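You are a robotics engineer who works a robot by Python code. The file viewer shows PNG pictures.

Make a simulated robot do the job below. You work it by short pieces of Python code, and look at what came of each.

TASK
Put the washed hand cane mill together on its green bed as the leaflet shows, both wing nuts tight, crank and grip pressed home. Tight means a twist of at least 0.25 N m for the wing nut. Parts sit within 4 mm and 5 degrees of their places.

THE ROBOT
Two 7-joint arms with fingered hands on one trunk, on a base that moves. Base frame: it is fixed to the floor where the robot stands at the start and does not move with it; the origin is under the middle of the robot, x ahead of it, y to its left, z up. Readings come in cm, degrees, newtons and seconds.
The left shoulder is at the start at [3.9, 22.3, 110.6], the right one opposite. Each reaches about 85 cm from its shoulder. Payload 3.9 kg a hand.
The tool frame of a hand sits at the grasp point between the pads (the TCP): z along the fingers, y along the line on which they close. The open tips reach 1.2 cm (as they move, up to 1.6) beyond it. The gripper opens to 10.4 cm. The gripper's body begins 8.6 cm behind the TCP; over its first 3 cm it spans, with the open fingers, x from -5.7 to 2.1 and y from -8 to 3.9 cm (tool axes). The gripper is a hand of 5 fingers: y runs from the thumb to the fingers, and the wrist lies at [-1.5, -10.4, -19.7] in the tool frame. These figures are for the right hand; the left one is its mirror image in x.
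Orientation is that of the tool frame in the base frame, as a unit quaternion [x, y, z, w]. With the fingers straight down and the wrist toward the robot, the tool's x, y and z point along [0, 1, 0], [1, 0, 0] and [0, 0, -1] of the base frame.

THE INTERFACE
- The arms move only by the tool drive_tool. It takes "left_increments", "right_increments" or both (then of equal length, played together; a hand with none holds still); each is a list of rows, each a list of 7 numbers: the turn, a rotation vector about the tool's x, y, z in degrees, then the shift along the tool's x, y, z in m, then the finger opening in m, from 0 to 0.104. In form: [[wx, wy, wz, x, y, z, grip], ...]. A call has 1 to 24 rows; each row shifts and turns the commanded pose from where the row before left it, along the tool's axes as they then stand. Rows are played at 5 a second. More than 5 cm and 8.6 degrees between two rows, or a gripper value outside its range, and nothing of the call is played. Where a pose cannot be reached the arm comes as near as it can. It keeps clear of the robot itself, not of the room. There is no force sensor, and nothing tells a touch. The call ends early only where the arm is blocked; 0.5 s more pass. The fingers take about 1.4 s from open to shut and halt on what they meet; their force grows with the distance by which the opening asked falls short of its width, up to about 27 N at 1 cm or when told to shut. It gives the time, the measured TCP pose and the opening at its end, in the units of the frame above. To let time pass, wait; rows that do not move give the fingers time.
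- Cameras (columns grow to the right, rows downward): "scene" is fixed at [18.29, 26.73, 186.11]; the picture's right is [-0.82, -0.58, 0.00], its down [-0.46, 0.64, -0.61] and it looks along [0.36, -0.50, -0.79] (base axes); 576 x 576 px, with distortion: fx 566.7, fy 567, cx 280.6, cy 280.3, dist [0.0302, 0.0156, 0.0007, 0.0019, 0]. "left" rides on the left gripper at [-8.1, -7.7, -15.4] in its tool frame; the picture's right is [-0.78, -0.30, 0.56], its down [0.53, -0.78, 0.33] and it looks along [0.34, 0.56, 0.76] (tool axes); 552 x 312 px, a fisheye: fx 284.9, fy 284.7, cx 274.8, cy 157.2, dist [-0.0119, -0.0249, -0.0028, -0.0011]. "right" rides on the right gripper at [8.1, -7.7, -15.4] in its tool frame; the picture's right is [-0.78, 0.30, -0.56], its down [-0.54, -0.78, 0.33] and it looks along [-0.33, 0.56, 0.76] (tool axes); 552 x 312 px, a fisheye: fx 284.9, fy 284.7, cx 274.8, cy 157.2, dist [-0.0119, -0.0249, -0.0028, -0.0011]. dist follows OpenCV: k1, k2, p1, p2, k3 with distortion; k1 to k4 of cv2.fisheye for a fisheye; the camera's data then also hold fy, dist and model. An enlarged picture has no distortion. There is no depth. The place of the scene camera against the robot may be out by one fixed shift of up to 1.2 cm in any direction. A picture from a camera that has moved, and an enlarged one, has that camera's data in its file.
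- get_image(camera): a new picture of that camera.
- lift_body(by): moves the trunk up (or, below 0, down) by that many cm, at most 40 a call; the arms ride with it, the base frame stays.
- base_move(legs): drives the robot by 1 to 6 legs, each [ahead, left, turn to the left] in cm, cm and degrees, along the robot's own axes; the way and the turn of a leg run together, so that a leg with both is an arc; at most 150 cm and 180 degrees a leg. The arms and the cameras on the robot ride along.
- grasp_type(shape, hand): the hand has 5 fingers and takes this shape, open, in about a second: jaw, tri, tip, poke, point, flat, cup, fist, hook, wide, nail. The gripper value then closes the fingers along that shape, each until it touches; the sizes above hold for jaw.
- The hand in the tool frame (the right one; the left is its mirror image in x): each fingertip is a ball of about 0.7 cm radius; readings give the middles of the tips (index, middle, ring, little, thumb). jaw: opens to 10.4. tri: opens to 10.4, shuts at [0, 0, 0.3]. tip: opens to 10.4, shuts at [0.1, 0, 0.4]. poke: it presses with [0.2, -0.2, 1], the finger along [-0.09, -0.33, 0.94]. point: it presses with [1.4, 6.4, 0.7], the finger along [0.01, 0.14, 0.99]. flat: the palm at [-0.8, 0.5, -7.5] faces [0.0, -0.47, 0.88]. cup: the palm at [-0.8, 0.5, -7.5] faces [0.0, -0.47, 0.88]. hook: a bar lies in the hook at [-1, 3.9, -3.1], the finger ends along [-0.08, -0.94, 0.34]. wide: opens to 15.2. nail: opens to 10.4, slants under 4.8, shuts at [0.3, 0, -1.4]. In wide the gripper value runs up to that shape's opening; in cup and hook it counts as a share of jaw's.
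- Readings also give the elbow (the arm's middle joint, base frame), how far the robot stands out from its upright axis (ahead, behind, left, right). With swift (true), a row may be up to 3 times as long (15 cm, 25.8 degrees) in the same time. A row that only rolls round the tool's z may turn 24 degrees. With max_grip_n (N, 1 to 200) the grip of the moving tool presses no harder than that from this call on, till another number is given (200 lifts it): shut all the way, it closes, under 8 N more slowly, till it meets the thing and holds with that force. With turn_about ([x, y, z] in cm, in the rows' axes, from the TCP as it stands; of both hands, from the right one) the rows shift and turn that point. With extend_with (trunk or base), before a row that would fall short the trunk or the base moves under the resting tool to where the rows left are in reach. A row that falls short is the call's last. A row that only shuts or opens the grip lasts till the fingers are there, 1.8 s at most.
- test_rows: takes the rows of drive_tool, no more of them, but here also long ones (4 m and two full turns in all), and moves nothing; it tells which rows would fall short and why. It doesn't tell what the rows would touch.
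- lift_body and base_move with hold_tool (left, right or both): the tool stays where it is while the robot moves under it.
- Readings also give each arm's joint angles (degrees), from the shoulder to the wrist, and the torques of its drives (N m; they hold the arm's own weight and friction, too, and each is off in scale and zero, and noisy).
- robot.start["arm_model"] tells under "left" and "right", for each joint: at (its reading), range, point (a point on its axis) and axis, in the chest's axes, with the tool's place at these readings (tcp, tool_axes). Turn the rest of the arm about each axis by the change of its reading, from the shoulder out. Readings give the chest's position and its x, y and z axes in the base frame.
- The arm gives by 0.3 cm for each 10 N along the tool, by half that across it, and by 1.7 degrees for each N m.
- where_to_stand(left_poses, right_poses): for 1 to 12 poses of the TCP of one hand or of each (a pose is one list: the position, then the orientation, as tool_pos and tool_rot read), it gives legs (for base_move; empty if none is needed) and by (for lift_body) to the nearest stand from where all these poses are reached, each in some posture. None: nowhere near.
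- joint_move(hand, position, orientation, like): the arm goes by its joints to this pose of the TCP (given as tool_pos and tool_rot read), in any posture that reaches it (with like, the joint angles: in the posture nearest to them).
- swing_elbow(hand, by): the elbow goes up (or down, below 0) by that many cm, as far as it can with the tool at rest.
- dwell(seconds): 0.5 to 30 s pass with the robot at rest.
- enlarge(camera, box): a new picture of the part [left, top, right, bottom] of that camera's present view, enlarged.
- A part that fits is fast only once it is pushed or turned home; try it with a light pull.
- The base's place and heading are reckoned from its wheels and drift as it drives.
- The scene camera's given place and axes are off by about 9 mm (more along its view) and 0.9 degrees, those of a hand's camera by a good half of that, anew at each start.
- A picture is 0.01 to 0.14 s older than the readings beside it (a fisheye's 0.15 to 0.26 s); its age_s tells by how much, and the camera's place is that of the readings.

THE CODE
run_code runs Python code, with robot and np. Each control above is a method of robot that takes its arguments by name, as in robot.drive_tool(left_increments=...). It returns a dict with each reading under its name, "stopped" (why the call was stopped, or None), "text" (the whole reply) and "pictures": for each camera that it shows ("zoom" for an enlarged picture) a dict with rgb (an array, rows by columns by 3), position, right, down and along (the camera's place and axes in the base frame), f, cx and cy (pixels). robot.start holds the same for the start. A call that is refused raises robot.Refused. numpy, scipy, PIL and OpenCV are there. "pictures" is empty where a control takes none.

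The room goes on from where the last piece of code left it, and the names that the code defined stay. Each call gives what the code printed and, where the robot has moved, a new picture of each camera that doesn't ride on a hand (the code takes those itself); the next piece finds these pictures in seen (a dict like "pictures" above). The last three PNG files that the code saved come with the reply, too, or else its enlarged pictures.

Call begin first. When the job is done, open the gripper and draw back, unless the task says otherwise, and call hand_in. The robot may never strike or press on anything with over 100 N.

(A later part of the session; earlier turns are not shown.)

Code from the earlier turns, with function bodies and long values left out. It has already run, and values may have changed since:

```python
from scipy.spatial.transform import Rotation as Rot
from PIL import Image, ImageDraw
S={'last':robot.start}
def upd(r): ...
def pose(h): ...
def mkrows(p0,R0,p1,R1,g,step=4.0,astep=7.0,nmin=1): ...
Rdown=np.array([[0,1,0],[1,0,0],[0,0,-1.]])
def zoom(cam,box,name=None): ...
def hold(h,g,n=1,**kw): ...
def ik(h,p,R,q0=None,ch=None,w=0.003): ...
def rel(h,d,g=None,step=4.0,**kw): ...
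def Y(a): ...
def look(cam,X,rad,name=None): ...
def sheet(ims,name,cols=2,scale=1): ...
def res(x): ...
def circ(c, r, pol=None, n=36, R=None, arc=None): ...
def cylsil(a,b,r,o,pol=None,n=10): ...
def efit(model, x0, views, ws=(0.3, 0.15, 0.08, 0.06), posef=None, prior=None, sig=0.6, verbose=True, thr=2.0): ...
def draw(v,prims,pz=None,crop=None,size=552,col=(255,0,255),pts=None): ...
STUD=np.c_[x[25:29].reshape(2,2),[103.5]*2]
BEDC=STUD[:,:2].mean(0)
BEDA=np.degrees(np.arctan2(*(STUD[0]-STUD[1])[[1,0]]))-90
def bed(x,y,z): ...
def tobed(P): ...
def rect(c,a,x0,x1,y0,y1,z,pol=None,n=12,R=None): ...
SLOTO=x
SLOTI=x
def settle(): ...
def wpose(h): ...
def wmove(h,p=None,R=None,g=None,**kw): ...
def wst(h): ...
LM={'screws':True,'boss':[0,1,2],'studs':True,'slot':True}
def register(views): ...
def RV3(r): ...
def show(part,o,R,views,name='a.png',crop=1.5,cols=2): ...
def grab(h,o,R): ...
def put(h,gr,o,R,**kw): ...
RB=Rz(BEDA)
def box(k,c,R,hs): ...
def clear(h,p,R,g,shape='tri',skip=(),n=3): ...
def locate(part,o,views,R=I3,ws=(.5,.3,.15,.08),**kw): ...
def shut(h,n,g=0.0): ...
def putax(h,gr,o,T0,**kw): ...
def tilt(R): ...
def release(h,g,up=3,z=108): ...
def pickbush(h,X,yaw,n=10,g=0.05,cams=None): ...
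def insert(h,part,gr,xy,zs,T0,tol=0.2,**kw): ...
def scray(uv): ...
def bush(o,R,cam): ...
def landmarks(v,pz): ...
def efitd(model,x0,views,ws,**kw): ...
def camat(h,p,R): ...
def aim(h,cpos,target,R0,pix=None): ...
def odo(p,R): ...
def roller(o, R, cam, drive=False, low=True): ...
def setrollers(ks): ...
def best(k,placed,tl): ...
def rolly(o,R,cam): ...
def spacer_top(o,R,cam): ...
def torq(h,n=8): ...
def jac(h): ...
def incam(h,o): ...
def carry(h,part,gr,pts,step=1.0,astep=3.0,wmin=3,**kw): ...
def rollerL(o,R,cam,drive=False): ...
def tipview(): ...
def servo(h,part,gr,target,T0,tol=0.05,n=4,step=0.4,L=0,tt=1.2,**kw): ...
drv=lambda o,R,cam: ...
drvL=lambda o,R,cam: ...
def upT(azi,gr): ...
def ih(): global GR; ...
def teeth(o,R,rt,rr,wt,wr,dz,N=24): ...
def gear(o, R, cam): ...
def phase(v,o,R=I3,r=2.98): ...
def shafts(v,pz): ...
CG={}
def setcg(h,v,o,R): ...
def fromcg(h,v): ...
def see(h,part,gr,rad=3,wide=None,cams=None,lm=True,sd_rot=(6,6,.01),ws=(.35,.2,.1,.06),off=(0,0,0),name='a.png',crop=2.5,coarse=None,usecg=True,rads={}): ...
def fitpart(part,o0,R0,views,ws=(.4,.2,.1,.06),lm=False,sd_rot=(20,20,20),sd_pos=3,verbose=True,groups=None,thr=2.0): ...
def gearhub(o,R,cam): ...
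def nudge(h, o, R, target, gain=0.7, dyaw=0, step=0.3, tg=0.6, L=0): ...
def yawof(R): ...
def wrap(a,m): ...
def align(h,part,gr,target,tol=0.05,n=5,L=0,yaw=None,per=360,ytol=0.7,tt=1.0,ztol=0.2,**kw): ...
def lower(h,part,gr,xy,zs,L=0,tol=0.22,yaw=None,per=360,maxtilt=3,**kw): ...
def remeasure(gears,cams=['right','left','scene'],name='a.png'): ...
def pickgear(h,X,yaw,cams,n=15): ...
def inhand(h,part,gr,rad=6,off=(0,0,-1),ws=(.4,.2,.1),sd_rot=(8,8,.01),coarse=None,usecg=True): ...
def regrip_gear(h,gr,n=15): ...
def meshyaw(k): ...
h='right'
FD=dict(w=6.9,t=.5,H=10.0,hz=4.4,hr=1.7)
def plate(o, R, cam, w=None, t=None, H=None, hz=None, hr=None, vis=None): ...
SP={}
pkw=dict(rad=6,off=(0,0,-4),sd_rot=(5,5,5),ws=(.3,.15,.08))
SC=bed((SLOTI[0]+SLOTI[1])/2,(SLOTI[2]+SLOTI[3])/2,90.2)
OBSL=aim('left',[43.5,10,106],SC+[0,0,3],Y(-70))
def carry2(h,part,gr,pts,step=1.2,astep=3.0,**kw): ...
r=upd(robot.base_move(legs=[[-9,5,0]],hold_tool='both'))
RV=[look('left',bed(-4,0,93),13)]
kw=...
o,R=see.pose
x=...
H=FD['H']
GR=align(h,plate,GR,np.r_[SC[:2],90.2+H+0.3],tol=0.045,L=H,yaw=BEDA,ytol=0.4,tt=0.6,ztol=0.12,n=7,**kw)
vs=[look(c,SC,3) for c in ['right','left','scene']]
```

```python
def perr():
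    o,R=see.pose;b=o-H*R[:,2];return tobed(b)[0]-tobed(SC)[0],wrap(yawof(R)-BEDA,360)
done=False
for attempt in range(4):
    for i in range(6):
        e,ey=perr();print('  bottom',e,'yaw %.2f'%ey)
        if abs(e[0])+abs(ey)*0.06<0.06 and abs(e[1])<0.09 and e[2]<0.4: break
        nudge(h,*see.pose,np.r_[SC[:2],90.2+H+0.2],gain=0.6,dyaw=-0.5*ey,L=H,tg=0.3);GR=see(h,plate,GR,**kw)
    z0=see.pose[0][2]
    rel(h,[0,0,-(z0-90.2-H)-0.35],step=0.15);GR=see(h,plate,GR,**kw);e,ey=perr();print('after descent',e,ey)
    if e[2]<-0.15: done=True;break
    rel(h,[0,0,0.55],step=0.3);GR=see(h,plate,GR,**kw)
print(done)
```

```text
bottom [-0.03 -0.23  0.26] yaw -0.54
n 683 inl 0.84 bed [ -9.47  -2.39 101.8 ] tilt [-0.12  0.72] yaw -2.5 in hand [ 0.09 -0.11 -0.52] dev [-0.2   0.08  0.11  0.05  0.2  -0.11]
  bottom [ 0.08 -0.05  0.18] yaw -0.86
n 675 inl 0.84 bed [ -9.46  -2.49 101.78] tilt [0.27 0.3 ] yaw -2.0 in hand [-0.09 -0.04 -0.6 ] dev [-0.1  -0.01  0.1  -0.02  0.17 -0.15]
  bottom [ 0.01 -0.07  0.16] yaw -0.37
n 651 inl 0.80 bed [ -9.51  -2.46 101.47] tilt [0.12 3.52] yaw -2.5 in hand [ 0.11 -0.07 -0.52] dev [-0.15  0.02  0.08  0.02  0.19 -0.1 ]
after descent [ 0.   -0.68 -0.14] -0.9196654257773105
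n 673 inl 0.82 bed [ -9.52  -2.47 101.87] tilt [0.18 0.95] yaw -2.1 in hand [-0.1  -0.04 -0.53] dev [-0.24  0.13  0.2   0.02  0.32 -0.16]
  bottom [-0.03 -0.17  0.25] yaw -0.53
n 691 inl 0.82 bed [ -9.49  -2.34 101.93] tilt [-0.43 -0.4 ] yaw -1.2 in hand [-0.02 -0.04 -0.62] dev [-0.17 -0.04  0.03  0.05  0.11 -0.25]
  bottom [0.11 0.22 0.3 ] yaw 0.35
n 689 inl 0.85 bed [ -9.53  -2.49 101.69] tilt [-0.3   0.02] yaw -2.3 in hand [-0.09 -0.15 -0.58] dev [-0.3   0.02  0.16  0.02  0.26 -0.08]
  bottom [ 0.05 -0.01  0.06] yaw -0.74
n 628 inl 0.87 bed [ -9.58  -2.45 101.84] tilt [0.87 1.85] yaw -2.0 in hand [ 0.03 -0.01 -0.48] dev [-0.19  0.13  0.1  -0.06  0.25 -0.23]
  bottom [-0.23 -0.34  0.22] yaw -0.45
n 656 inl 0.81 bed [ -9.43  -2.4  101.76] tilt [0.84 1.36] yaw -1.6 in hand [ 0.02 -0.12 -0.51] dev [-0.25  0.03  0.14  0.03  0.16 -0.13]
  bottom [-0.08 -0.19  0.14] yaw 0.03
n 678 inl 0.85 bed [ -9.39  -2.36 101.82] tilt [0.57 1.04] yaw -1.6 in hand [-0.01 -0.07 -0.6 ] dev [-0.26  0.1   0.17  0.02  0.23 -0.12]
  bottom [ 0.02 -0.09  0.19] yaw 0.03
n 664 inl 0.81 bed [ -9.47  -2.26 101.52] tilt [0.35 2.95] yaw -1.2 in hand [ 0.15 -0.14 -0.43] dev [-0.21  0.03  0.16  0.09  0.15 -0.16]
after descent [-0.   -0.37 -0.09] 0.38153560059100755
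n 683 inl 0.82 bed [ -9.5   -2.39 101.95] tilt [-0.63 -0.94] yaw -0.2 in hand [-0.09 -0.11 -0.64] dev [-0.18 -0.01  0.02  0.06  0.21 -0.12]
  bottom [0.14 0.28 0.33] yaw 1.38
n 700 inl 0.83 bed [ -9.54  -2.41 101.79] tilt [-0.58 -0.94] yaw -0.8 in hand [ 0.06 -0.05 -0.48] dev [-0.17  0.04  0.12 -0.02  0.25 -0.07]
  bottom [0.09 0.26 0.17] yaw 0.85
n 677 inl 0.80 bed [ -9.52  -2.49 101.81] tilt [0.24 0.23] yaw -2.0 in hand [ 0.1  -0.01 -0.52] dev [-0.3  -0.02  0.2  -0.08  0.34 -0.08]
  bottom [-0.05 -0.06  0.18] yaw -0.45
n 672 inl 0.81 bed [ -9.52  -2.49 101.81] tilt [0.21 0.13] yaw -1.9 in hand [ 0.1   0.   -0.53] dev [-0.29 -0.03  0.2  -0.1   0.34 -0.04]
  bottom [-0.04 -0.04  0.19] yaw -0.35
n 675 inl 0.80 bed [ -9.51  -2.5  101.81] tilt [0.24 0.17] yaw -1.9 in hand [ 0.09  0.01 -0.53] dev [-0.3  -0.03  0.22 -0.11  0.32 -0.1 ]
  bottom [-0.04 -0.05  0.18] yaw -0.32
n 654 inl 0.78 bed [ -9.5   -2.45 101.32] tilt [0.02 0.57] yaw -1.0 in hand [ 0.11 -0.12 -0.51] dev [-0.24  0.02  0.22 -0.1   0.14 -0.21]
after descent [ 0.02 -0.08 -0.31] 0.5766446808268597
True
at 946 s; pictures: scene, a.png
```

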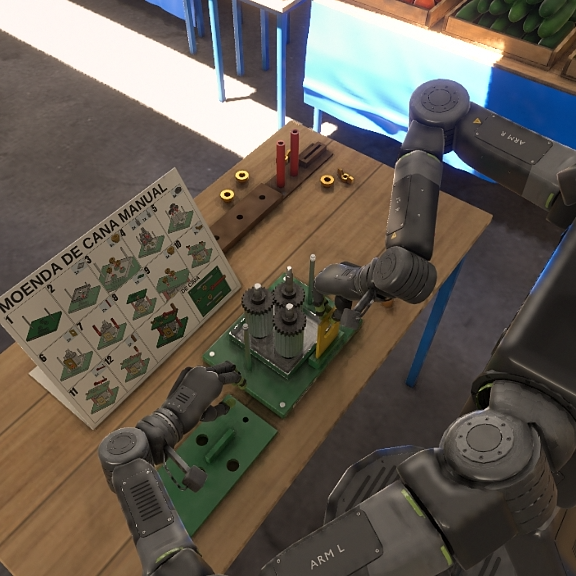

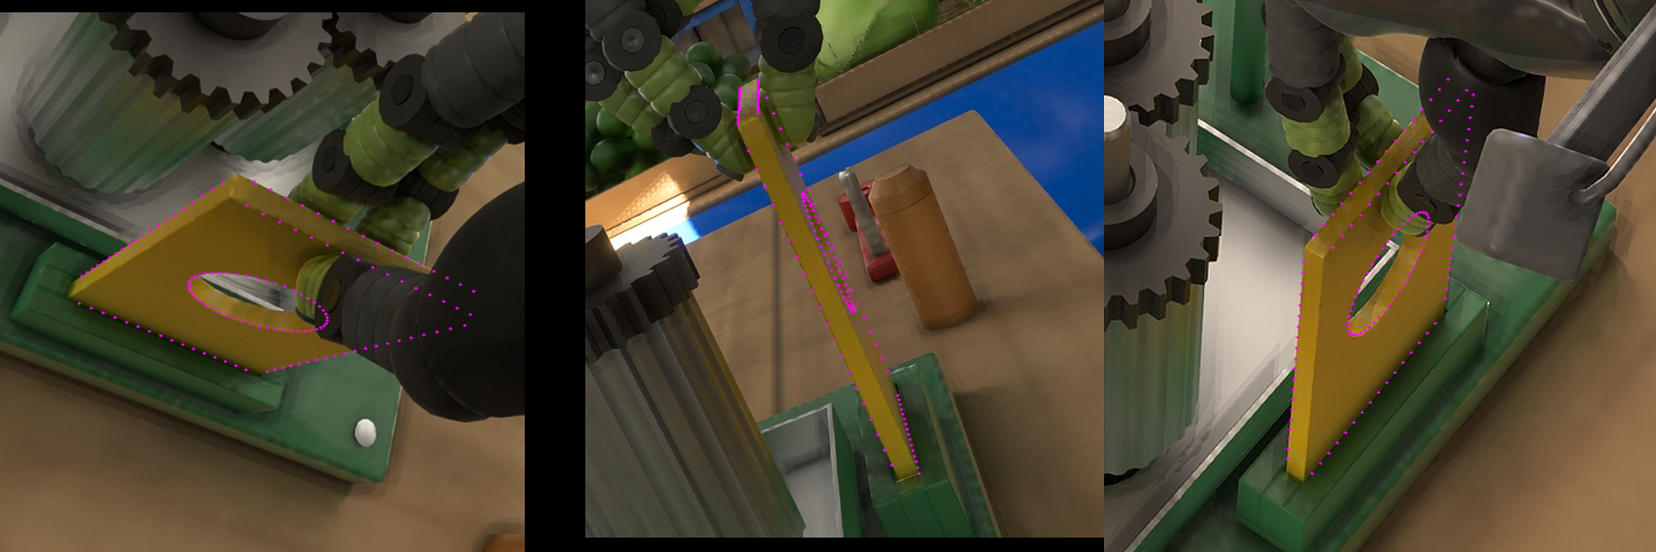

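```python
FD['vis']=8.8
GR,ok=lower(h,plate,GR,SC,[100.7,100.0,99.45],L=H,yaw=BEDA,tol=0.2,**kw);print(perr())
```

```text
n 622 inl 0.79 bed [ -9.44  -2.51 100.58] tilt [ 0.44 -0.26] yaw -0.9 in hand [-0.09 -0.04 -0.38] dev [-0.09 -0.09  0.18 -0.05  0.2  -0.22]
n 606 inl 0.76 bed [ -9.5   -2.59 100.02] tilt [-0.48 -0.37] yaw -1.3 in hand [-0.04 -0.02 -0.48] dev [-0.18 -0.04  0.28 -0.11  0.25  0.08]
n 607 inl 0.75 bed [-9.49 -2.51 99.59] tilt [ 0.14 -0.02] yaw -0.9 in hand [-0.17 -0.12 -0.59] dev [-0.08 -0.09  0.3  -0.06  0.21 -0.18]
(array([-0.  , -0.02, -2.04]), np.float64(0.6666999172331316))
at 951 s; pictures: scene, a.png
```

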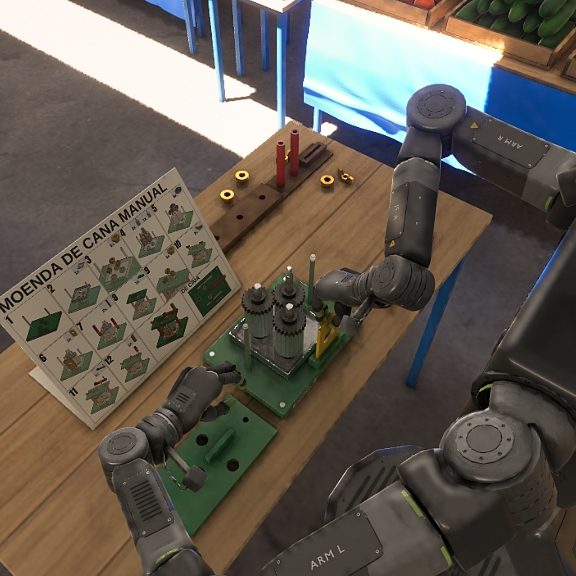

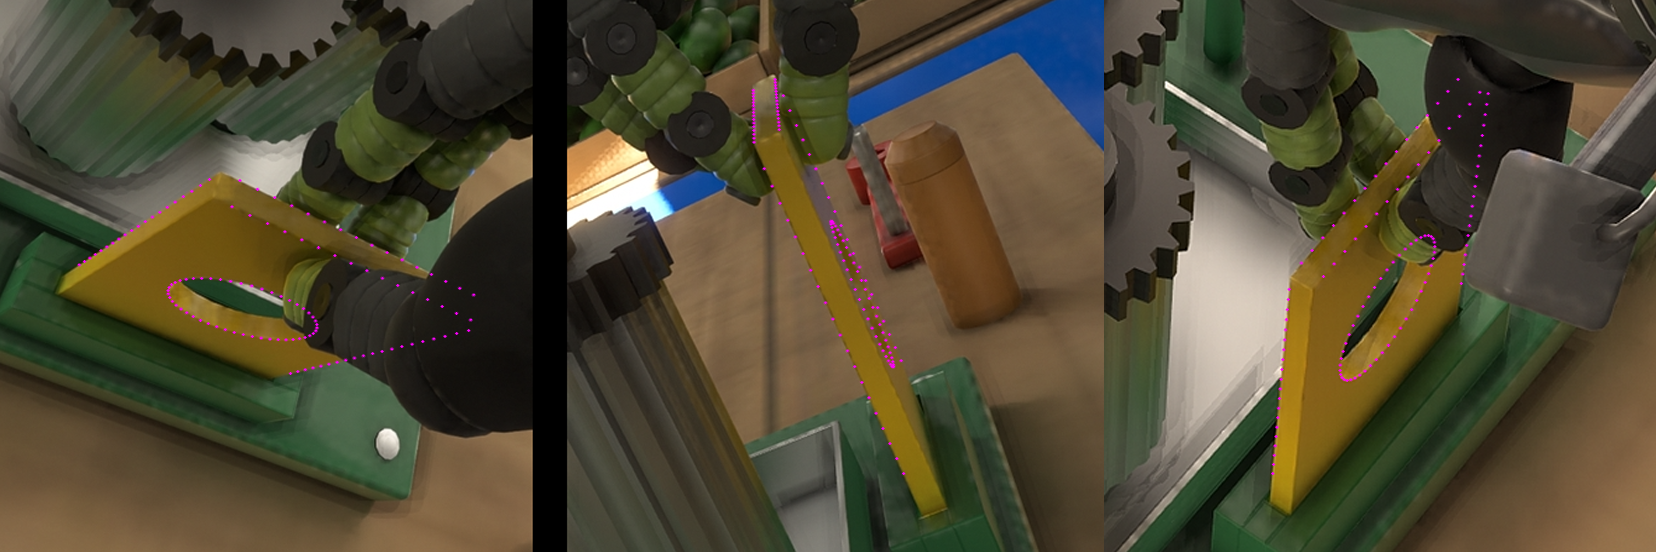

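```python
hold(h,0.008);hold(h,0.02,2);CG.pop(h)
rel(h,[0,0,3],step=0.8);rel(h,[0,0,8],step=1.5);wmove(h,[50,-36,111],Y(35));settle()
a=[look(c,SC+[0,0,5],8) for c in ['right','left','scene']]
for v in a[:2]: v.d=efit(lambda x,v,pz:landmarks(v,pz),np.zeros(6),[v],(.35,.2,.1),lambda x,i,v:v.pose(x),lambda x:x/.12,verbose=False)
o,R=fitpart(plate,*see.pose,a,ws=(.3,.15,.08),lm=True,sd_rot=(3,3,3));print(tobed(o),tilt(R),yawof(R)-BEDA);FPP=(o,R)
show(plate,o,R,a,crop=1.5,cols=3)
box('fp',o-[0,0,5.7],R,[.3,3.5,5.7])
```

```text
fit n 633 inl 0.84 med px 0.28
 part [ 45.17 -25.87  99.7 ] ypr [-0.91  0.09 -0.14] sd [0.01 0.01 0.01 0.1  0.04 0.04]
[[-9.55 -2.42 99.7 ]] [0.09 0.14] 0.6871026629476209
at 959 s; pictures: scene, a.png
```

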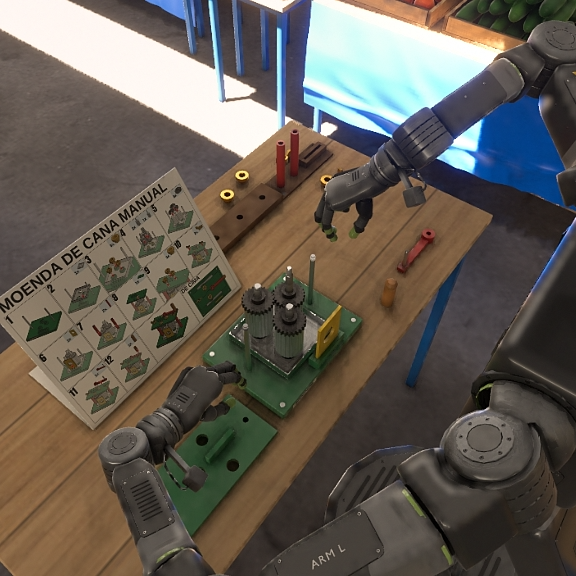

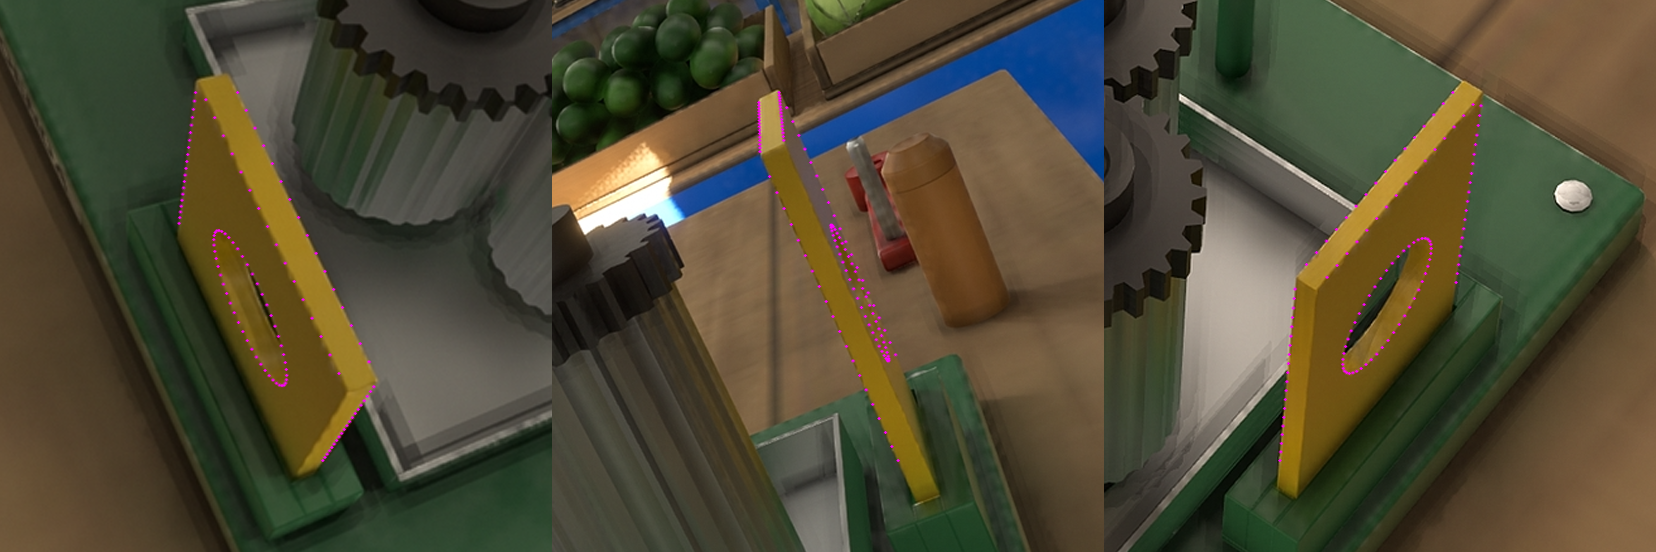

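```python
OBSL=aim('left',[45,20,113],bed(0,0,107),Y(-62));print(OBSL[0],Rot.from_matrix(OBSL[1]@Rdown.T).as_euler('ZYX',degrees=True),clear('left',*OBSL,2),ik('left',*odo(*OBSL)))
p,T=wpose('left');wmove('left',p+[0,6,6],T)
wmove('right',[58,-48,112],Y(20),0.036)
r=upd(robot.base_move(legs=[[8,0,0]]));print(r['stopped'],r['robot x, y, heading']);wst('left');wst('right')
RV=[]
for p,a_ in [([55,-34,116],50),([53,-26,117],35)]:
    wmove('right',p,Y(a_));settle();RV.append(look('right',bed(-2,0,93),14))
LM['slot']=False;LM['extra']=[shafts,lambda v,pz:rect(BEDC,BEDA,*SLOTO,('L',1),8)]
register(RV)
print(robot.test_rows(left_increments=mkrows(*pose('left'),*odo(*OBSL),0.02))['text'])
```

```text
[ 55.38   4.99 107.62] [-70.29 -48.34 -12.04] [(16.7, 'stud0', (-1.0, 2.0, 0.0)), (20.5, 'leaflet', (4.0, -0.0, -4.0)), (23.1, 'G0', (-1.0, 2.0, 0.0))] (array([ 47.36,  66.96, -53.7 ,  71.57, 164.  , -78.68, -89.96]), np.float64(0.0028524468382342292))
None [19.07, -26.87, -0.5]
left W [ 58.68   0.76 103.1 ] ypr [-78.96 -36.2  -13.59] w 1.85 q [ 53.  68. -65.  82. 155. -76. -87.] el [ 32.  26. 119.]
right W [ 65.87 -47.88 111.98] ypr [20.43  0.    0.  ] w 3.24 q [104.  60. -98. 115.  76. -61.  40.] el [ 38. -76. 131.]
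fit n 508 inl 0.89 med px 0.26
blobs 6 odo [-0.29 -0.14 -0.08] dev [[ 0.04  0.08  0.03  0.11  0.09  0.03]
 [-0.12 -0.02  0.06 -0.01  0.09 -0.04]]
every row is in reach
left fingertips at the last pose, as now bent (base frame): [[55.3, 3.6, 108.7], [57.0, 4.0, 108.5], [57.7, 10.2, 110.3], [58.7, 10.9, 110.5], [55.3, 6.1, 106.1]]
at 970 s; pictures: scene, 2063_zoom.png, 2067_zoom.png
```

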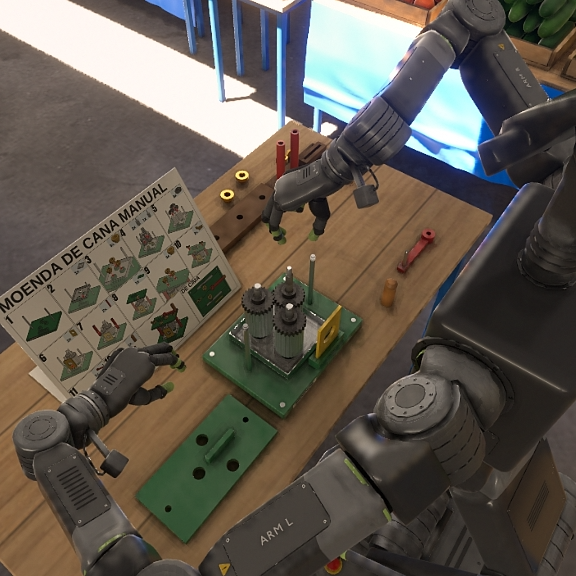

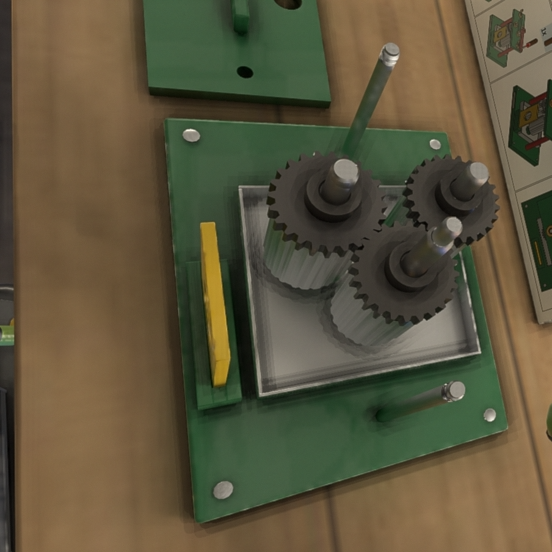

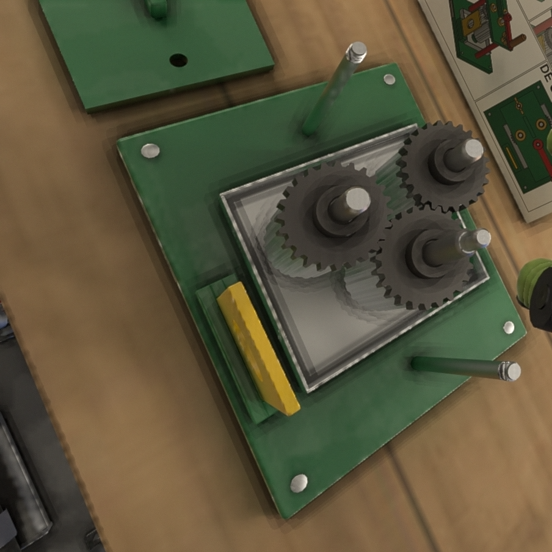

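```python
import inspect
wst('left');wst('right')
rel('left',[0,0,8],step=2)
wmove('left',*OBSL)
wst('left')
ims=[robot.get_image(camera=c)['pictures'][c]['rgb'] for c in ['left','right']]
sheet(ims,'a.png',2)
```

```text
left W [ 58.59   0.86 103.13] ypr [-78.94 -36.2  -13.59] w 1.85 q [ 54.  69. -66.  82. 155. -76. -87.] el [ 31.  25. 119.]
right W [ 52.84 -25.97 117.15] ypr [35.   -0.31 -0.35] w 3.24 q [113.  30. -90. 127.  78. -72.  68.] el [ 47. -64. 138.]
left W [ 55.45   4.87 107.58] ypr [-70.25 -48.53 -12.19] w 1.85 q [ 12.  75. -22.  89. 164. -75. -90.] el [ 24.  27. 118.]
at 972 s; pictures: scene, a.png
```

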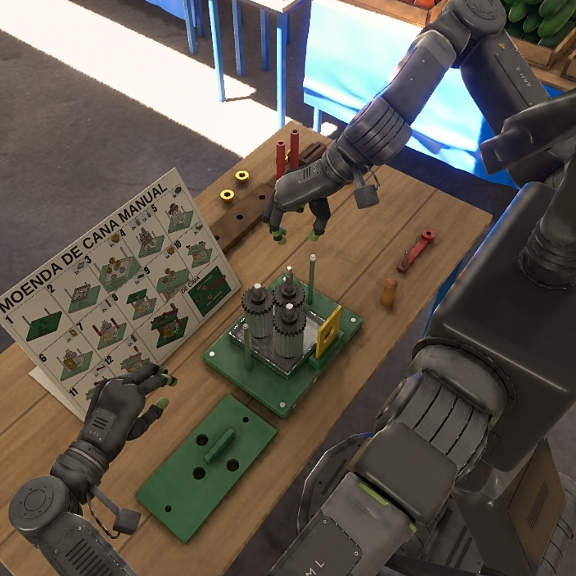

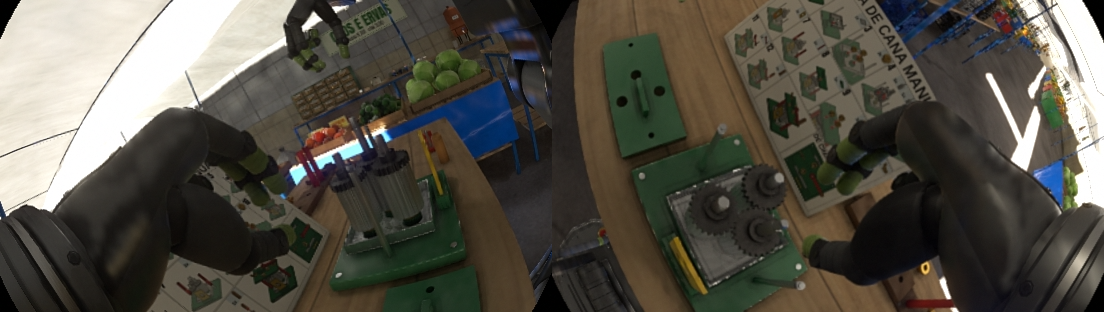

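```python
z1=zoom('scene',[60,260,180,380]);z2=zoom('scene',[130,220,250,340]);z3=zoom('scene',[20,320,140,440]);z4=zoom('scene',[215,110,335,230])
sheet([z['rgb'] for z in (z1,z2,z3,z4)],'a.png',2)
```

```text
at 972 s; pictures: a.png
```

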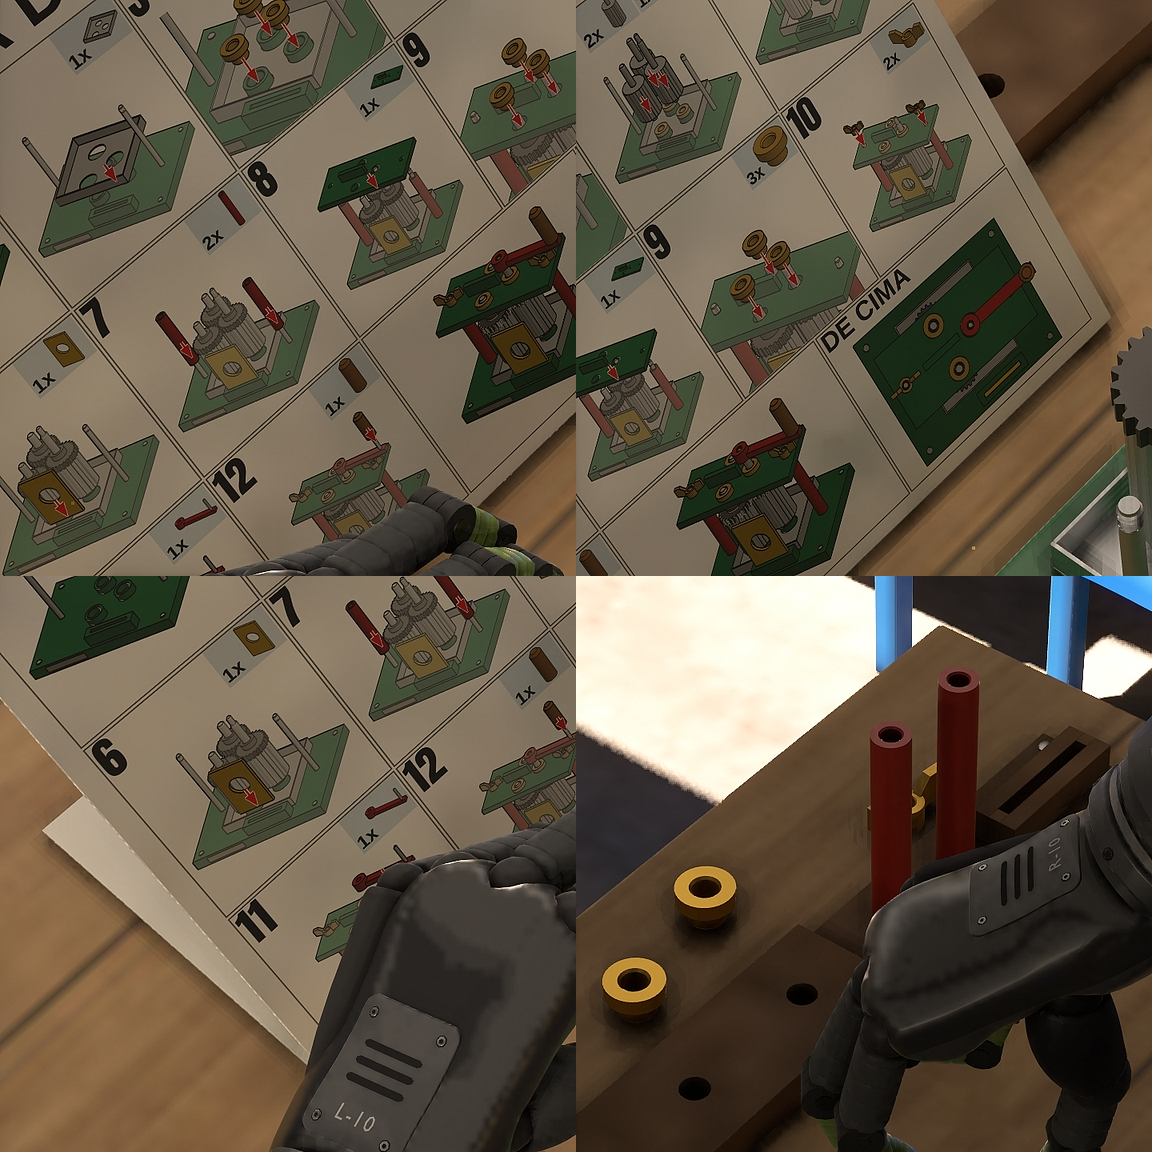

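```python
h='right';CG.pop(h,None)
SL=13.15
def spacer(o,R,cam):
    z=R[:,2]
    return [circ(o,.63,None,24,R),circ(o,1.0,None,32,R)]+cylsil(o-z*.3,o-z*6,1.05,cam,None,14)+cylsil(o-z*6,o-z*(SL-.3),1.05,cam,None,14)
for y in (0,10,20):
    p,R=odo(SP['s1']+[0,0,4],Y(y));print(y,ik(h,p,R),clear(h,SP['s1']-[0,0,1],Y(y),5,skip=('s1',)))
wmove(h,[66,-50,117],Y(20),0.05)
wmove(h,SP['s1']+[0,0,10],Y(10),0.05)
wmove(h,SP['s1']+[0,0,3],Y(10),0.05,step=2);settle();wst(h)
a=[look(h,SP['s1']-[0,0,5],8),look('scene',SP['s1']-[0,0,5],8)]
o,R=locate(spacer,SP['s1'],a,sd_rot=(2,2,.01));show(spacer,o,R,a,crop=1.3)
```

```text
0 (array([ 92.36,  47.9 , -99.23,  71.12,  76.47, -49.82,  29.95]), np.float64(0.004488464270238892)) [(1.9, 's2', (-4.0, 1.0, -4.0)), (12.2, 'b3', (0.0, -3.0, 0.0)), (22.4, 'leaflet', (8.0, -8.0, -16.0))]
10 (array([ 89.37,  48.39, -94.11,  68.04,  84.04, -49.05,  12.38]), np.float64(0.00628581252468454)) [(2.0, 's2', (-4.0, -0.0, -4.0)), (12.0, 'b3', (0.0, -3.0, 0.0)), (24.3, 'leaflet', (8.0, -8.0, -16.0))]
20 (array([ 85.65,  47.81, -87.25,  63.65,  91.18, -51.27,  -5.7 ]), np.float64(0.007962566443823491)) [(2.1, 's2', (-4.0, -0.0, -4.0)), (11.8, 'b3', (0.0, -3.0, 0.0)), (26.4, 'leaflet', (8.0, -8.0, -16.0))]
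right W [ 81.79 -60.46 103.34] ypr [ 9.74 -0.07 -0.09] w 4.65 q [ 90.  48. -96.  69.  84. -47.  14.] el [ 43. -72. 127.]
fit n 220 inl 0.85 med px 0.36
 part [ 81.73 -60.45 100.18] ypr [ 0.   -0.38 -0.46] sd [0.07 0.09 0.09 0.19 0.16 0.01]
at 979 s; pictures: scene, a.png
```

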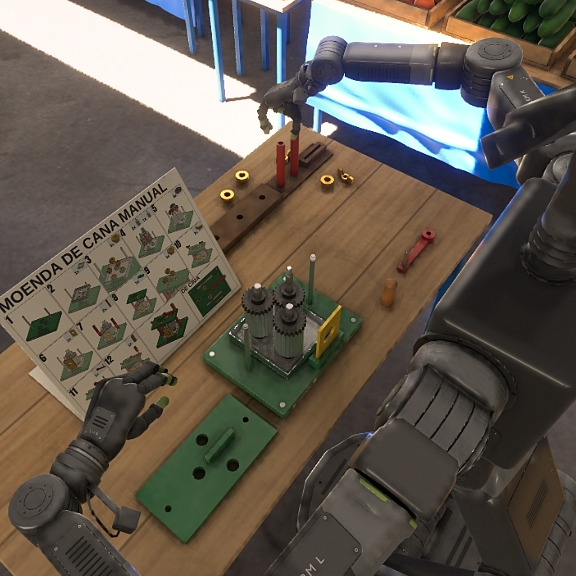

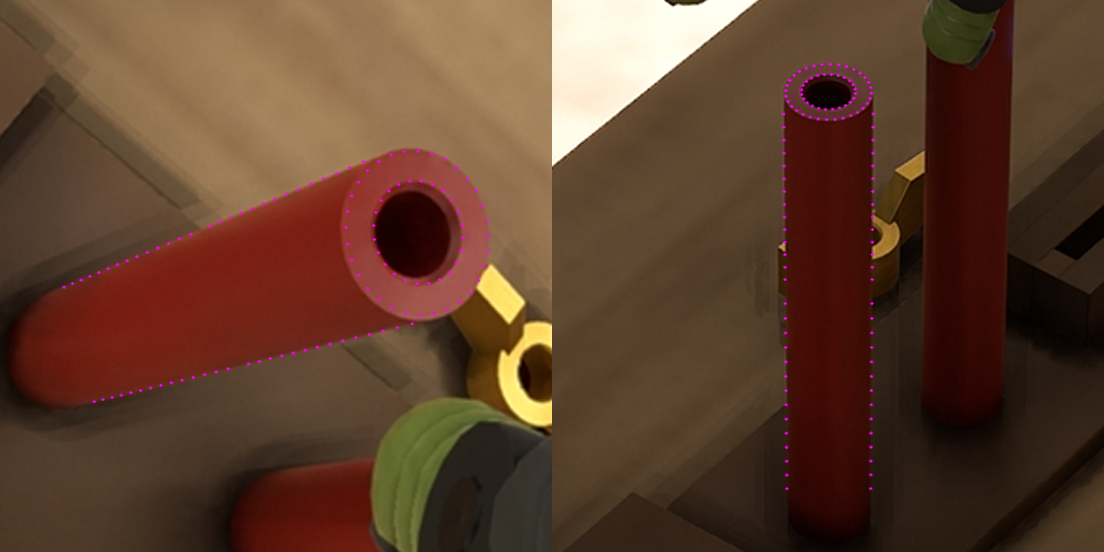

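```python
def spacer(o,R,cam):
    z=R[:,2]
    return [circ(o,.63,None,24,R),circ(o,1.05,None,32,R)]+cylsil(o-z*.3,o-z*6,1.05,cam,None,14)+cylsil(o-z*6,o-z*(SL-.3),1.05,cam,None,14)
o,R=locate(spacer,SP['s1'],a,sd_rot=(.5,.5,.01))
X=np.r_[o[:2],100.08]
wmove(h,X+[0,0,.6],Y(10),0.045,step=1);wmove(h,X-[0,0,1.0],Y(10),step=.5);settle();wst(h)
a=[look(h,X-[0,0,4],7),look('scene',X-[0,0,4],7)]
o,R=locate(spacer,X,a,sd_rot=(.5,.5,.01));show(spacer,o,R,a,crop=1.3);print(grab(h,o,R)[0]);print(S['last']['right_fingertips'])
```

```text
fit n 220 inl 0.93 med px 0.17
 part [ 81.81 -60.54 100.06] ypr [0.   0.02 0.01] sd [0.07 0.09 0.09 0.15 0.12 0.01]
right W [ 81.81 -60.39  98.99] ypr [10.31  0.25 -0.06] w 4.43 q [ 85.  48. -95.  67.  82. -44.  13.] el [ 43. -72. 124.]
fit n 205 inl 0.92 med px 0.19
 part [ 81.84 -60.61 100.  ] ypr [0.   0.1  0.06] sd [0.07 0.08 0.08 0.14 0.12 0.01]
[-0.22 -0.02 -1.01]
[[0.92, 2.99, 0.55], [-0.81, 2.92, 0.41], [-2.45, -0.7, -5.52], [-3.58, -0.8, -6.23], [0.02, -3.03, 0.27]]
at 982 s; pictures: scene, a.png
```

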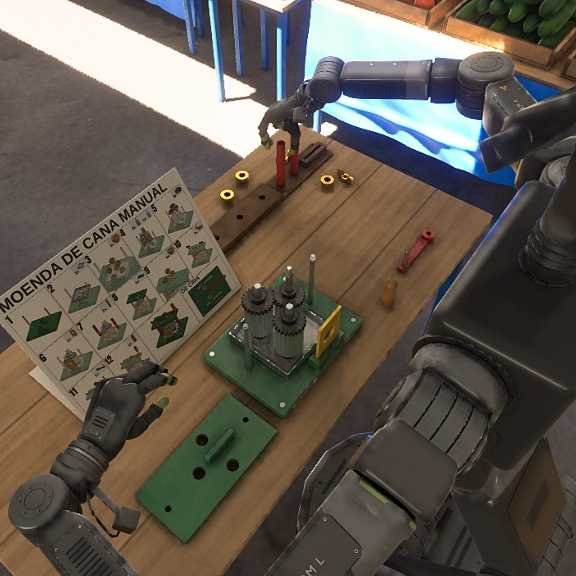

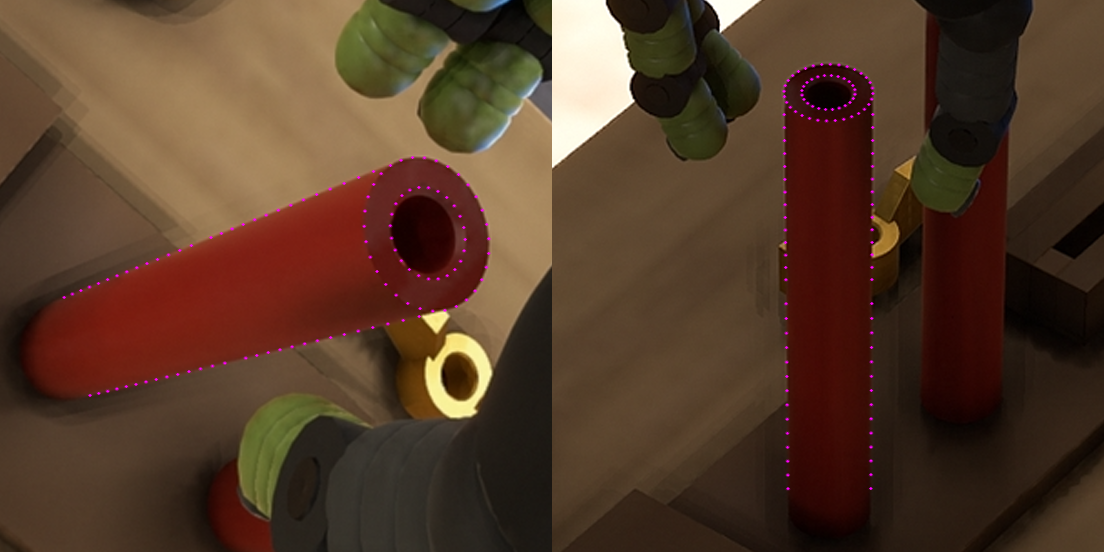

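```python
p,T=wpose(h);rel(h,T@np.array([-0.17,0,0]),step=.3);settle()
hold(h,0.032,3)
shut(h,7);upd(robot.dwell(seconds=1.5));print(S['last']['right_grip_width'],S['last']['right_fingertips'])
gr=grab(h,o,R);CG.pop(h,None)
gr=see(h,spacer,gr,rad=7,off=(0,0,-4),lm=False,sd_rot=(4,4,.01),crop=1.3)
rel(h,[0,0,1.0],step=.5)
gr=see(h,spacer,gr,rad=7,off=(0,0,-4),lm=False,sd_rot=(4,4,.01),crop=1.3)
```

```text
grip 1.31 [[0.91, 1.5, 0.39], [-0.9, 1.29, 0.41], [-2.49, -0.74, -5.94], [-3.63, -0.83, -6.48], [0.13, -1.47, 0.31]]
1.31 [[0.91, 1.5, 0.39], [-0.9, 1.29, 0.41], [-2.51, -0.43, -6.62], [-3.75, -0.56, -7.0], [0.04, -1.43, 0.35]]
n 208 inl 0.89 bed [ 28.21 -36.05 100.04] tilt [ 0.55 -0.05] yaw -0.0 in hand [ 0.11  0.07 -1.18] dev [ 0.03  0.    0.06 -0.    0.01 -0.  ]
n 214 inl 0.90 bed [ 28.27 -36.21 100.97] tilt [ 0.62 -0.39] yaw 0.0 in hand [-0.03  0.26 -1.08] dev [ 0.09 -0.04  0.06 -0.01  0.02 -0.02]
at 989 s; pictures: scene, a.png
```

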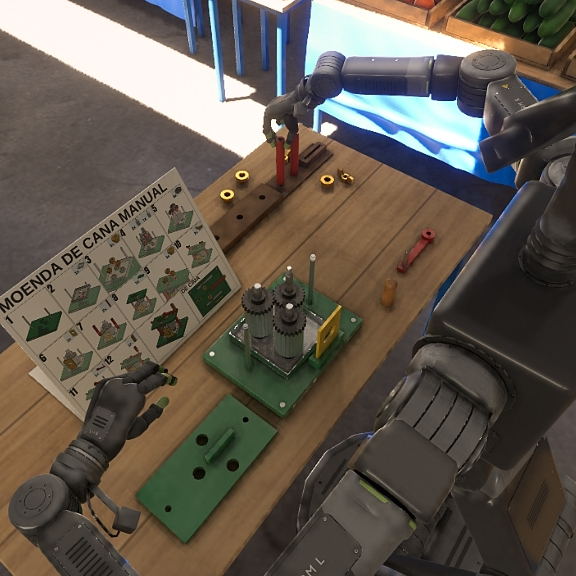

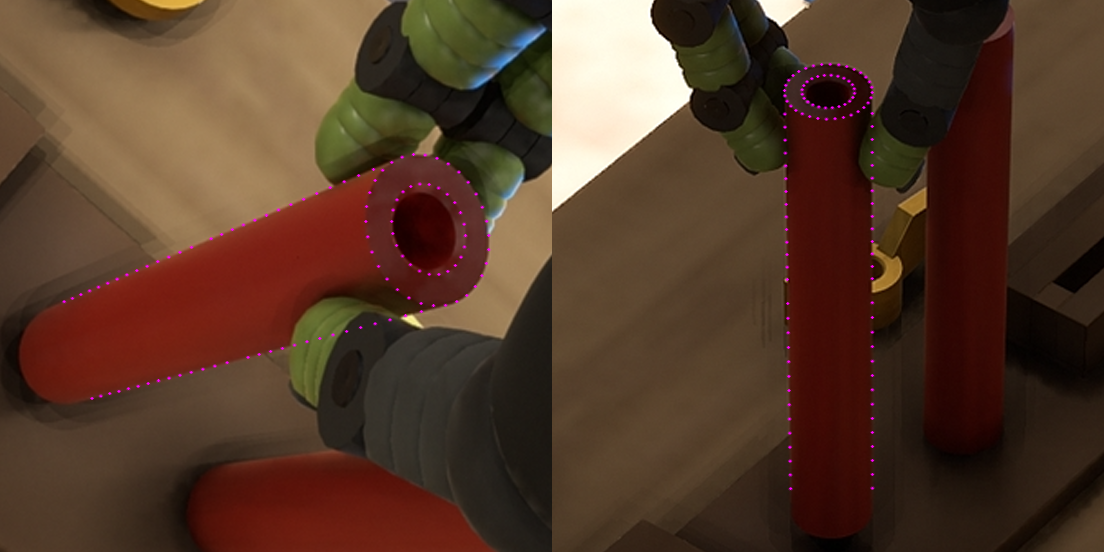

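```python
kw=dict(rad=7,off=(0,0,-4))
_,o0,_=inhand(h,spacer,gr,**kw)
rel(h,[0,0,3.0],step=.6)
gr=see(h,spacer,gr,rad=8,off=(0,0,-6),lm=False,sd_rot=(4,4,.01),crop=1.6)
gr,o1,_=inhand(h,spacer,gr,**kw)
for z in (118,117.6):
  for xy,yw in ((STUD[0],30),(STUD[0],45),(STUD[0],15),(STUD[1],0),(STUD[1],20)):
    p,R=odo([*xy[:2],z-1.1],Y(yw));q,e=ik(h,p,R);p2,R2=odo([*xy[:2],100],Y(yw));q2,e2=ik(h,p2,R2,q)
    if z==118: print(xy,yw,q.round(0),round(e,2),q2.round(0),round(e2,2),clear(h,[*xy[:2],100.1],Y(yw),3.5,skip=('stud0','stud1','s1')))
```

```text
t 989.6 w 1.31 inl 0.86 in hand [ 0.16  0.16 -1.09] axis [-0.52  0.39]
n 210 inl 0.90 bed [ 28.23 -36.2  104.04] tilt [-0.27  0.58] yaw 0.1 in hand [ 0.1   0.18 -1.14] dev [ 0.06  0.05  0.04 -0.07 -0.   -0.03]
  t 992.4 w 1.34 inl 0.87 in hand [ 0.17  0.11 -1.11] axis [ 0.61 -0.4 ]
[ 55.07 -13.71 103.5 ] 30 [109.   6. -88. 108.  73. -77.  76.] 0.0 [  92.    4. -104.  109.   49.  -70.   87.] 0.0 [(2.6, 'G0', (0.0, -3.0, -1.0)), (3.1, 'R1s', (-4.0, -0.0, -4.0)), (3.3, 'R0', (0.0, -2.0, 0.0))]
[ 55.07 -13.71 103.5 ] 45 [107.  10. -88. 107.  77. -68.  59.] 0.0 [  89.    8. -101.  109.   51.  -61.   68.] 0.0 [(2.2, 'G0', (0.0, -3.0, -1.0)), (3.0, 'R0', (0.0, -2.0, 0.0)), (3.1, 'R0s', (0.0, -4.0, -6.0))]
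[ 55.07 -13.71 103.5 ] 15 [112.   2. -90. 106.  74. -85.  91.] 0.0 [  95.   -2. -107.  107.   52.  -78.  103.] 0.0 [(3.0, 'R1s', (-4.0, 1.0, -4.0)), (3.2, 'G0', (0.0, -3.0, -0.0)), (3.6, 'G1', (-4.0, 2.0, -4.0))]
[ 54.51 -33.73 103.5 ] 0 [113.  34. -90. 132.  76. -92.  97.] 0.01 [  92.   31. -108.  134.   44.  -87.  108.] 0.0 [(2.9, 'G2', (1.0, 2.0, 0.0)), (3.7, 'R2', (1.0, 2.0, 0.0)), (4.8, 'G2h', (1.0, 2.0, 0.0))]
[ 54.51 -33.73 103.5 ] 20 [109.  41. -87. 132.  76. -80.  74.] 0.0 [  87.   40. -102.  135.   41.  -74.   83.] 0.0 [(2.0, 'G2', (1.0, 2.0, 0.0)), (2.9, 'R2', (1.0, 2.0, 0.0)), (3.9, 'G2h', (1.0, 3.0, 0.0))]
at 992 s; pictures: scene, a.png
```

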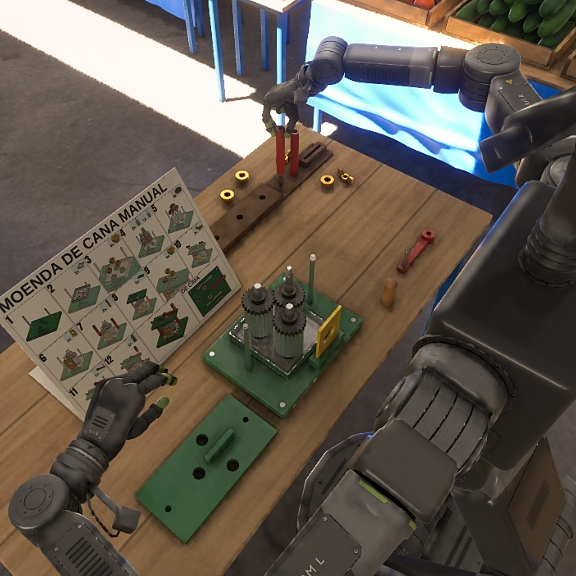

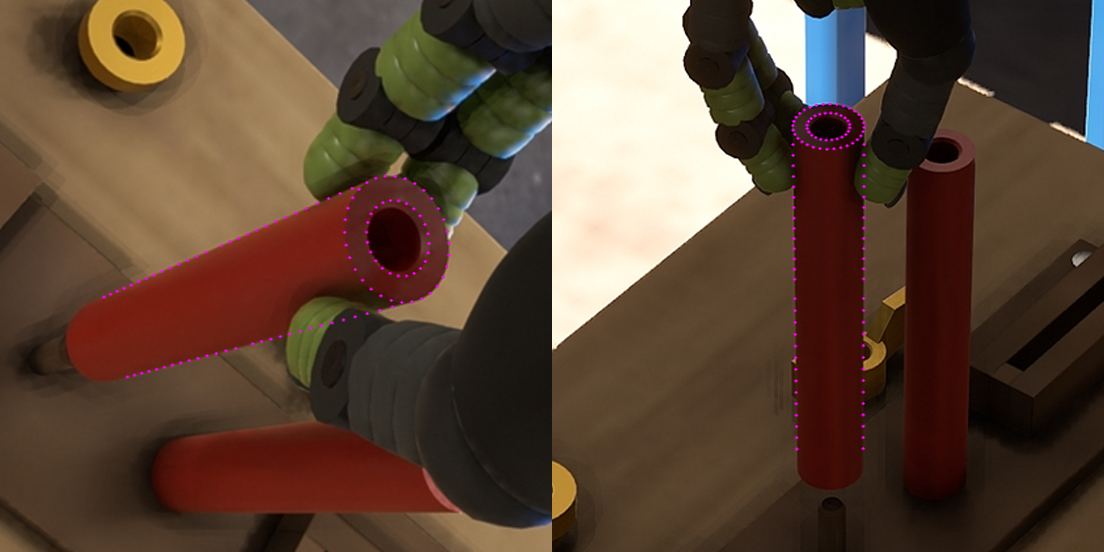

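```python
gr=carry(h,spacer,gr,[([81.9,-60.6,108],Y(10)),([70,-52,114],Y(15)),([63,-38,119.5],Y(25)),([62,-20,119.5],Y(35)),([55.07,-13.71,118.3],Y(35))],step=1.5,wmin=1.0,**kw)
def spacerB(o,R,cam):
    return spacer(o,R,cam)+[circ(o-R[:,2]*SL,1.05,None,32,R,arc='near')]
kws=dict(rad=8.5,off=(0,0,-7),cams=['right','left','scene'],wide=(bed(0,0,95),14),sd_rot=(4,4,.01),crop=1.5)
gr=see(h,spacerB,gr,**kws);wst(h)
```

```text
t 993.0 w 1.35 inl 0.83 in hand [ 0.18  0.12 -1.09] axis [ 0.83 -0.47]
  t 995.2 w 1.3 inl 0.61 in hand [ 0.58  0.34 -1.19] axis [1.66 2.32]
Traceback (most recent call last):
  File "code124", line 1, in <module>
    gr=carry(h,spacer,gr,[([81.9,-60.6,108],Y(10)),([70,-52,114],Y(15)),([63,-38,119.5],Y(25)),([62,-20,119.5],Y(35)),([55.07,-13.71,118.3],Y(35))],step=1.5,wmin=1.0,**kw)
  File "code68", line 16, in carry
    Image.fromarray(draw(inhand.v,part(*inhand.pose,inhand.v.pose()[0]))).save('a.png');raise RuntimeError('slip')
                                                                                        ^^^^^^^^^^^^^^^^^^^^^^^^^^
RuntimeError: slip
at 995 s; pictures: scene, a.png
```

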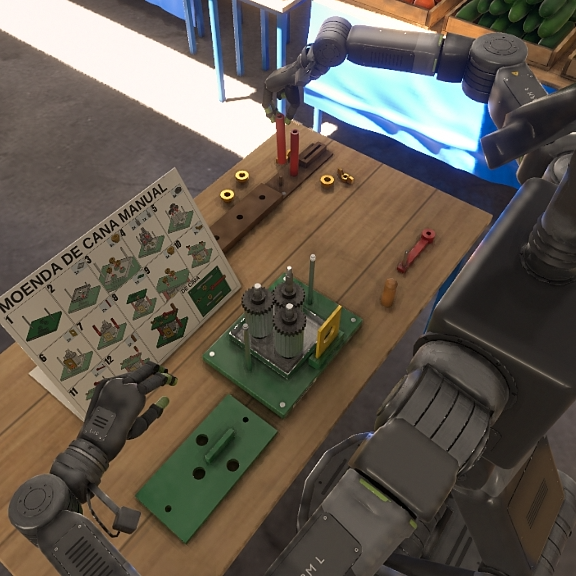

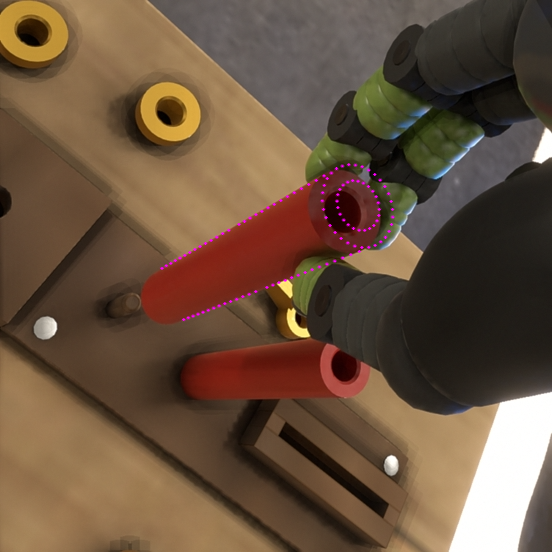

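```python
CG.pop(h,None)
gr=see(h,spacer,gr,rad=8,off=(0,0,-6),lm=False,sd_rot=(4,4,.01),crop=1.6,ws=(.6,.35,.2,.1,.06))
gr,o1,_=inhand(h,spacer,gr,**kw);print(S['last']['right_fingertips']);wst(h)
```

```text
n 194 inl 0.83 bed [ 27.89 -35.48 108.01] tilt [1.22 2.5 ] yaw -0.4 in hand [ 0.81  0.15 -1.  ] dev [-0.24  0.22  0.16  0.01 -0.05  0.04]
  t 996.4 w 1.3 inl 0.63 in hand [ 0.79  0.16 -1.51] axis [3.44 0.91]
[[0.93, 1.57, 0.31], [-0.95, 0.85, 0.32], [-2.51, -0.43, -6.62], [-3.75, -0.56, -7.0], [0.03, -1.28, 0.37]]
right W [ 81.64 -60.74 107.  ] ypr [9.83 0.5  0.78] w 1.3 q [ 91.  49. -93.  69.  85. -53.  12.] el [ 43. -72. 127.]
at 996 s; pictures: scene, a.png
```

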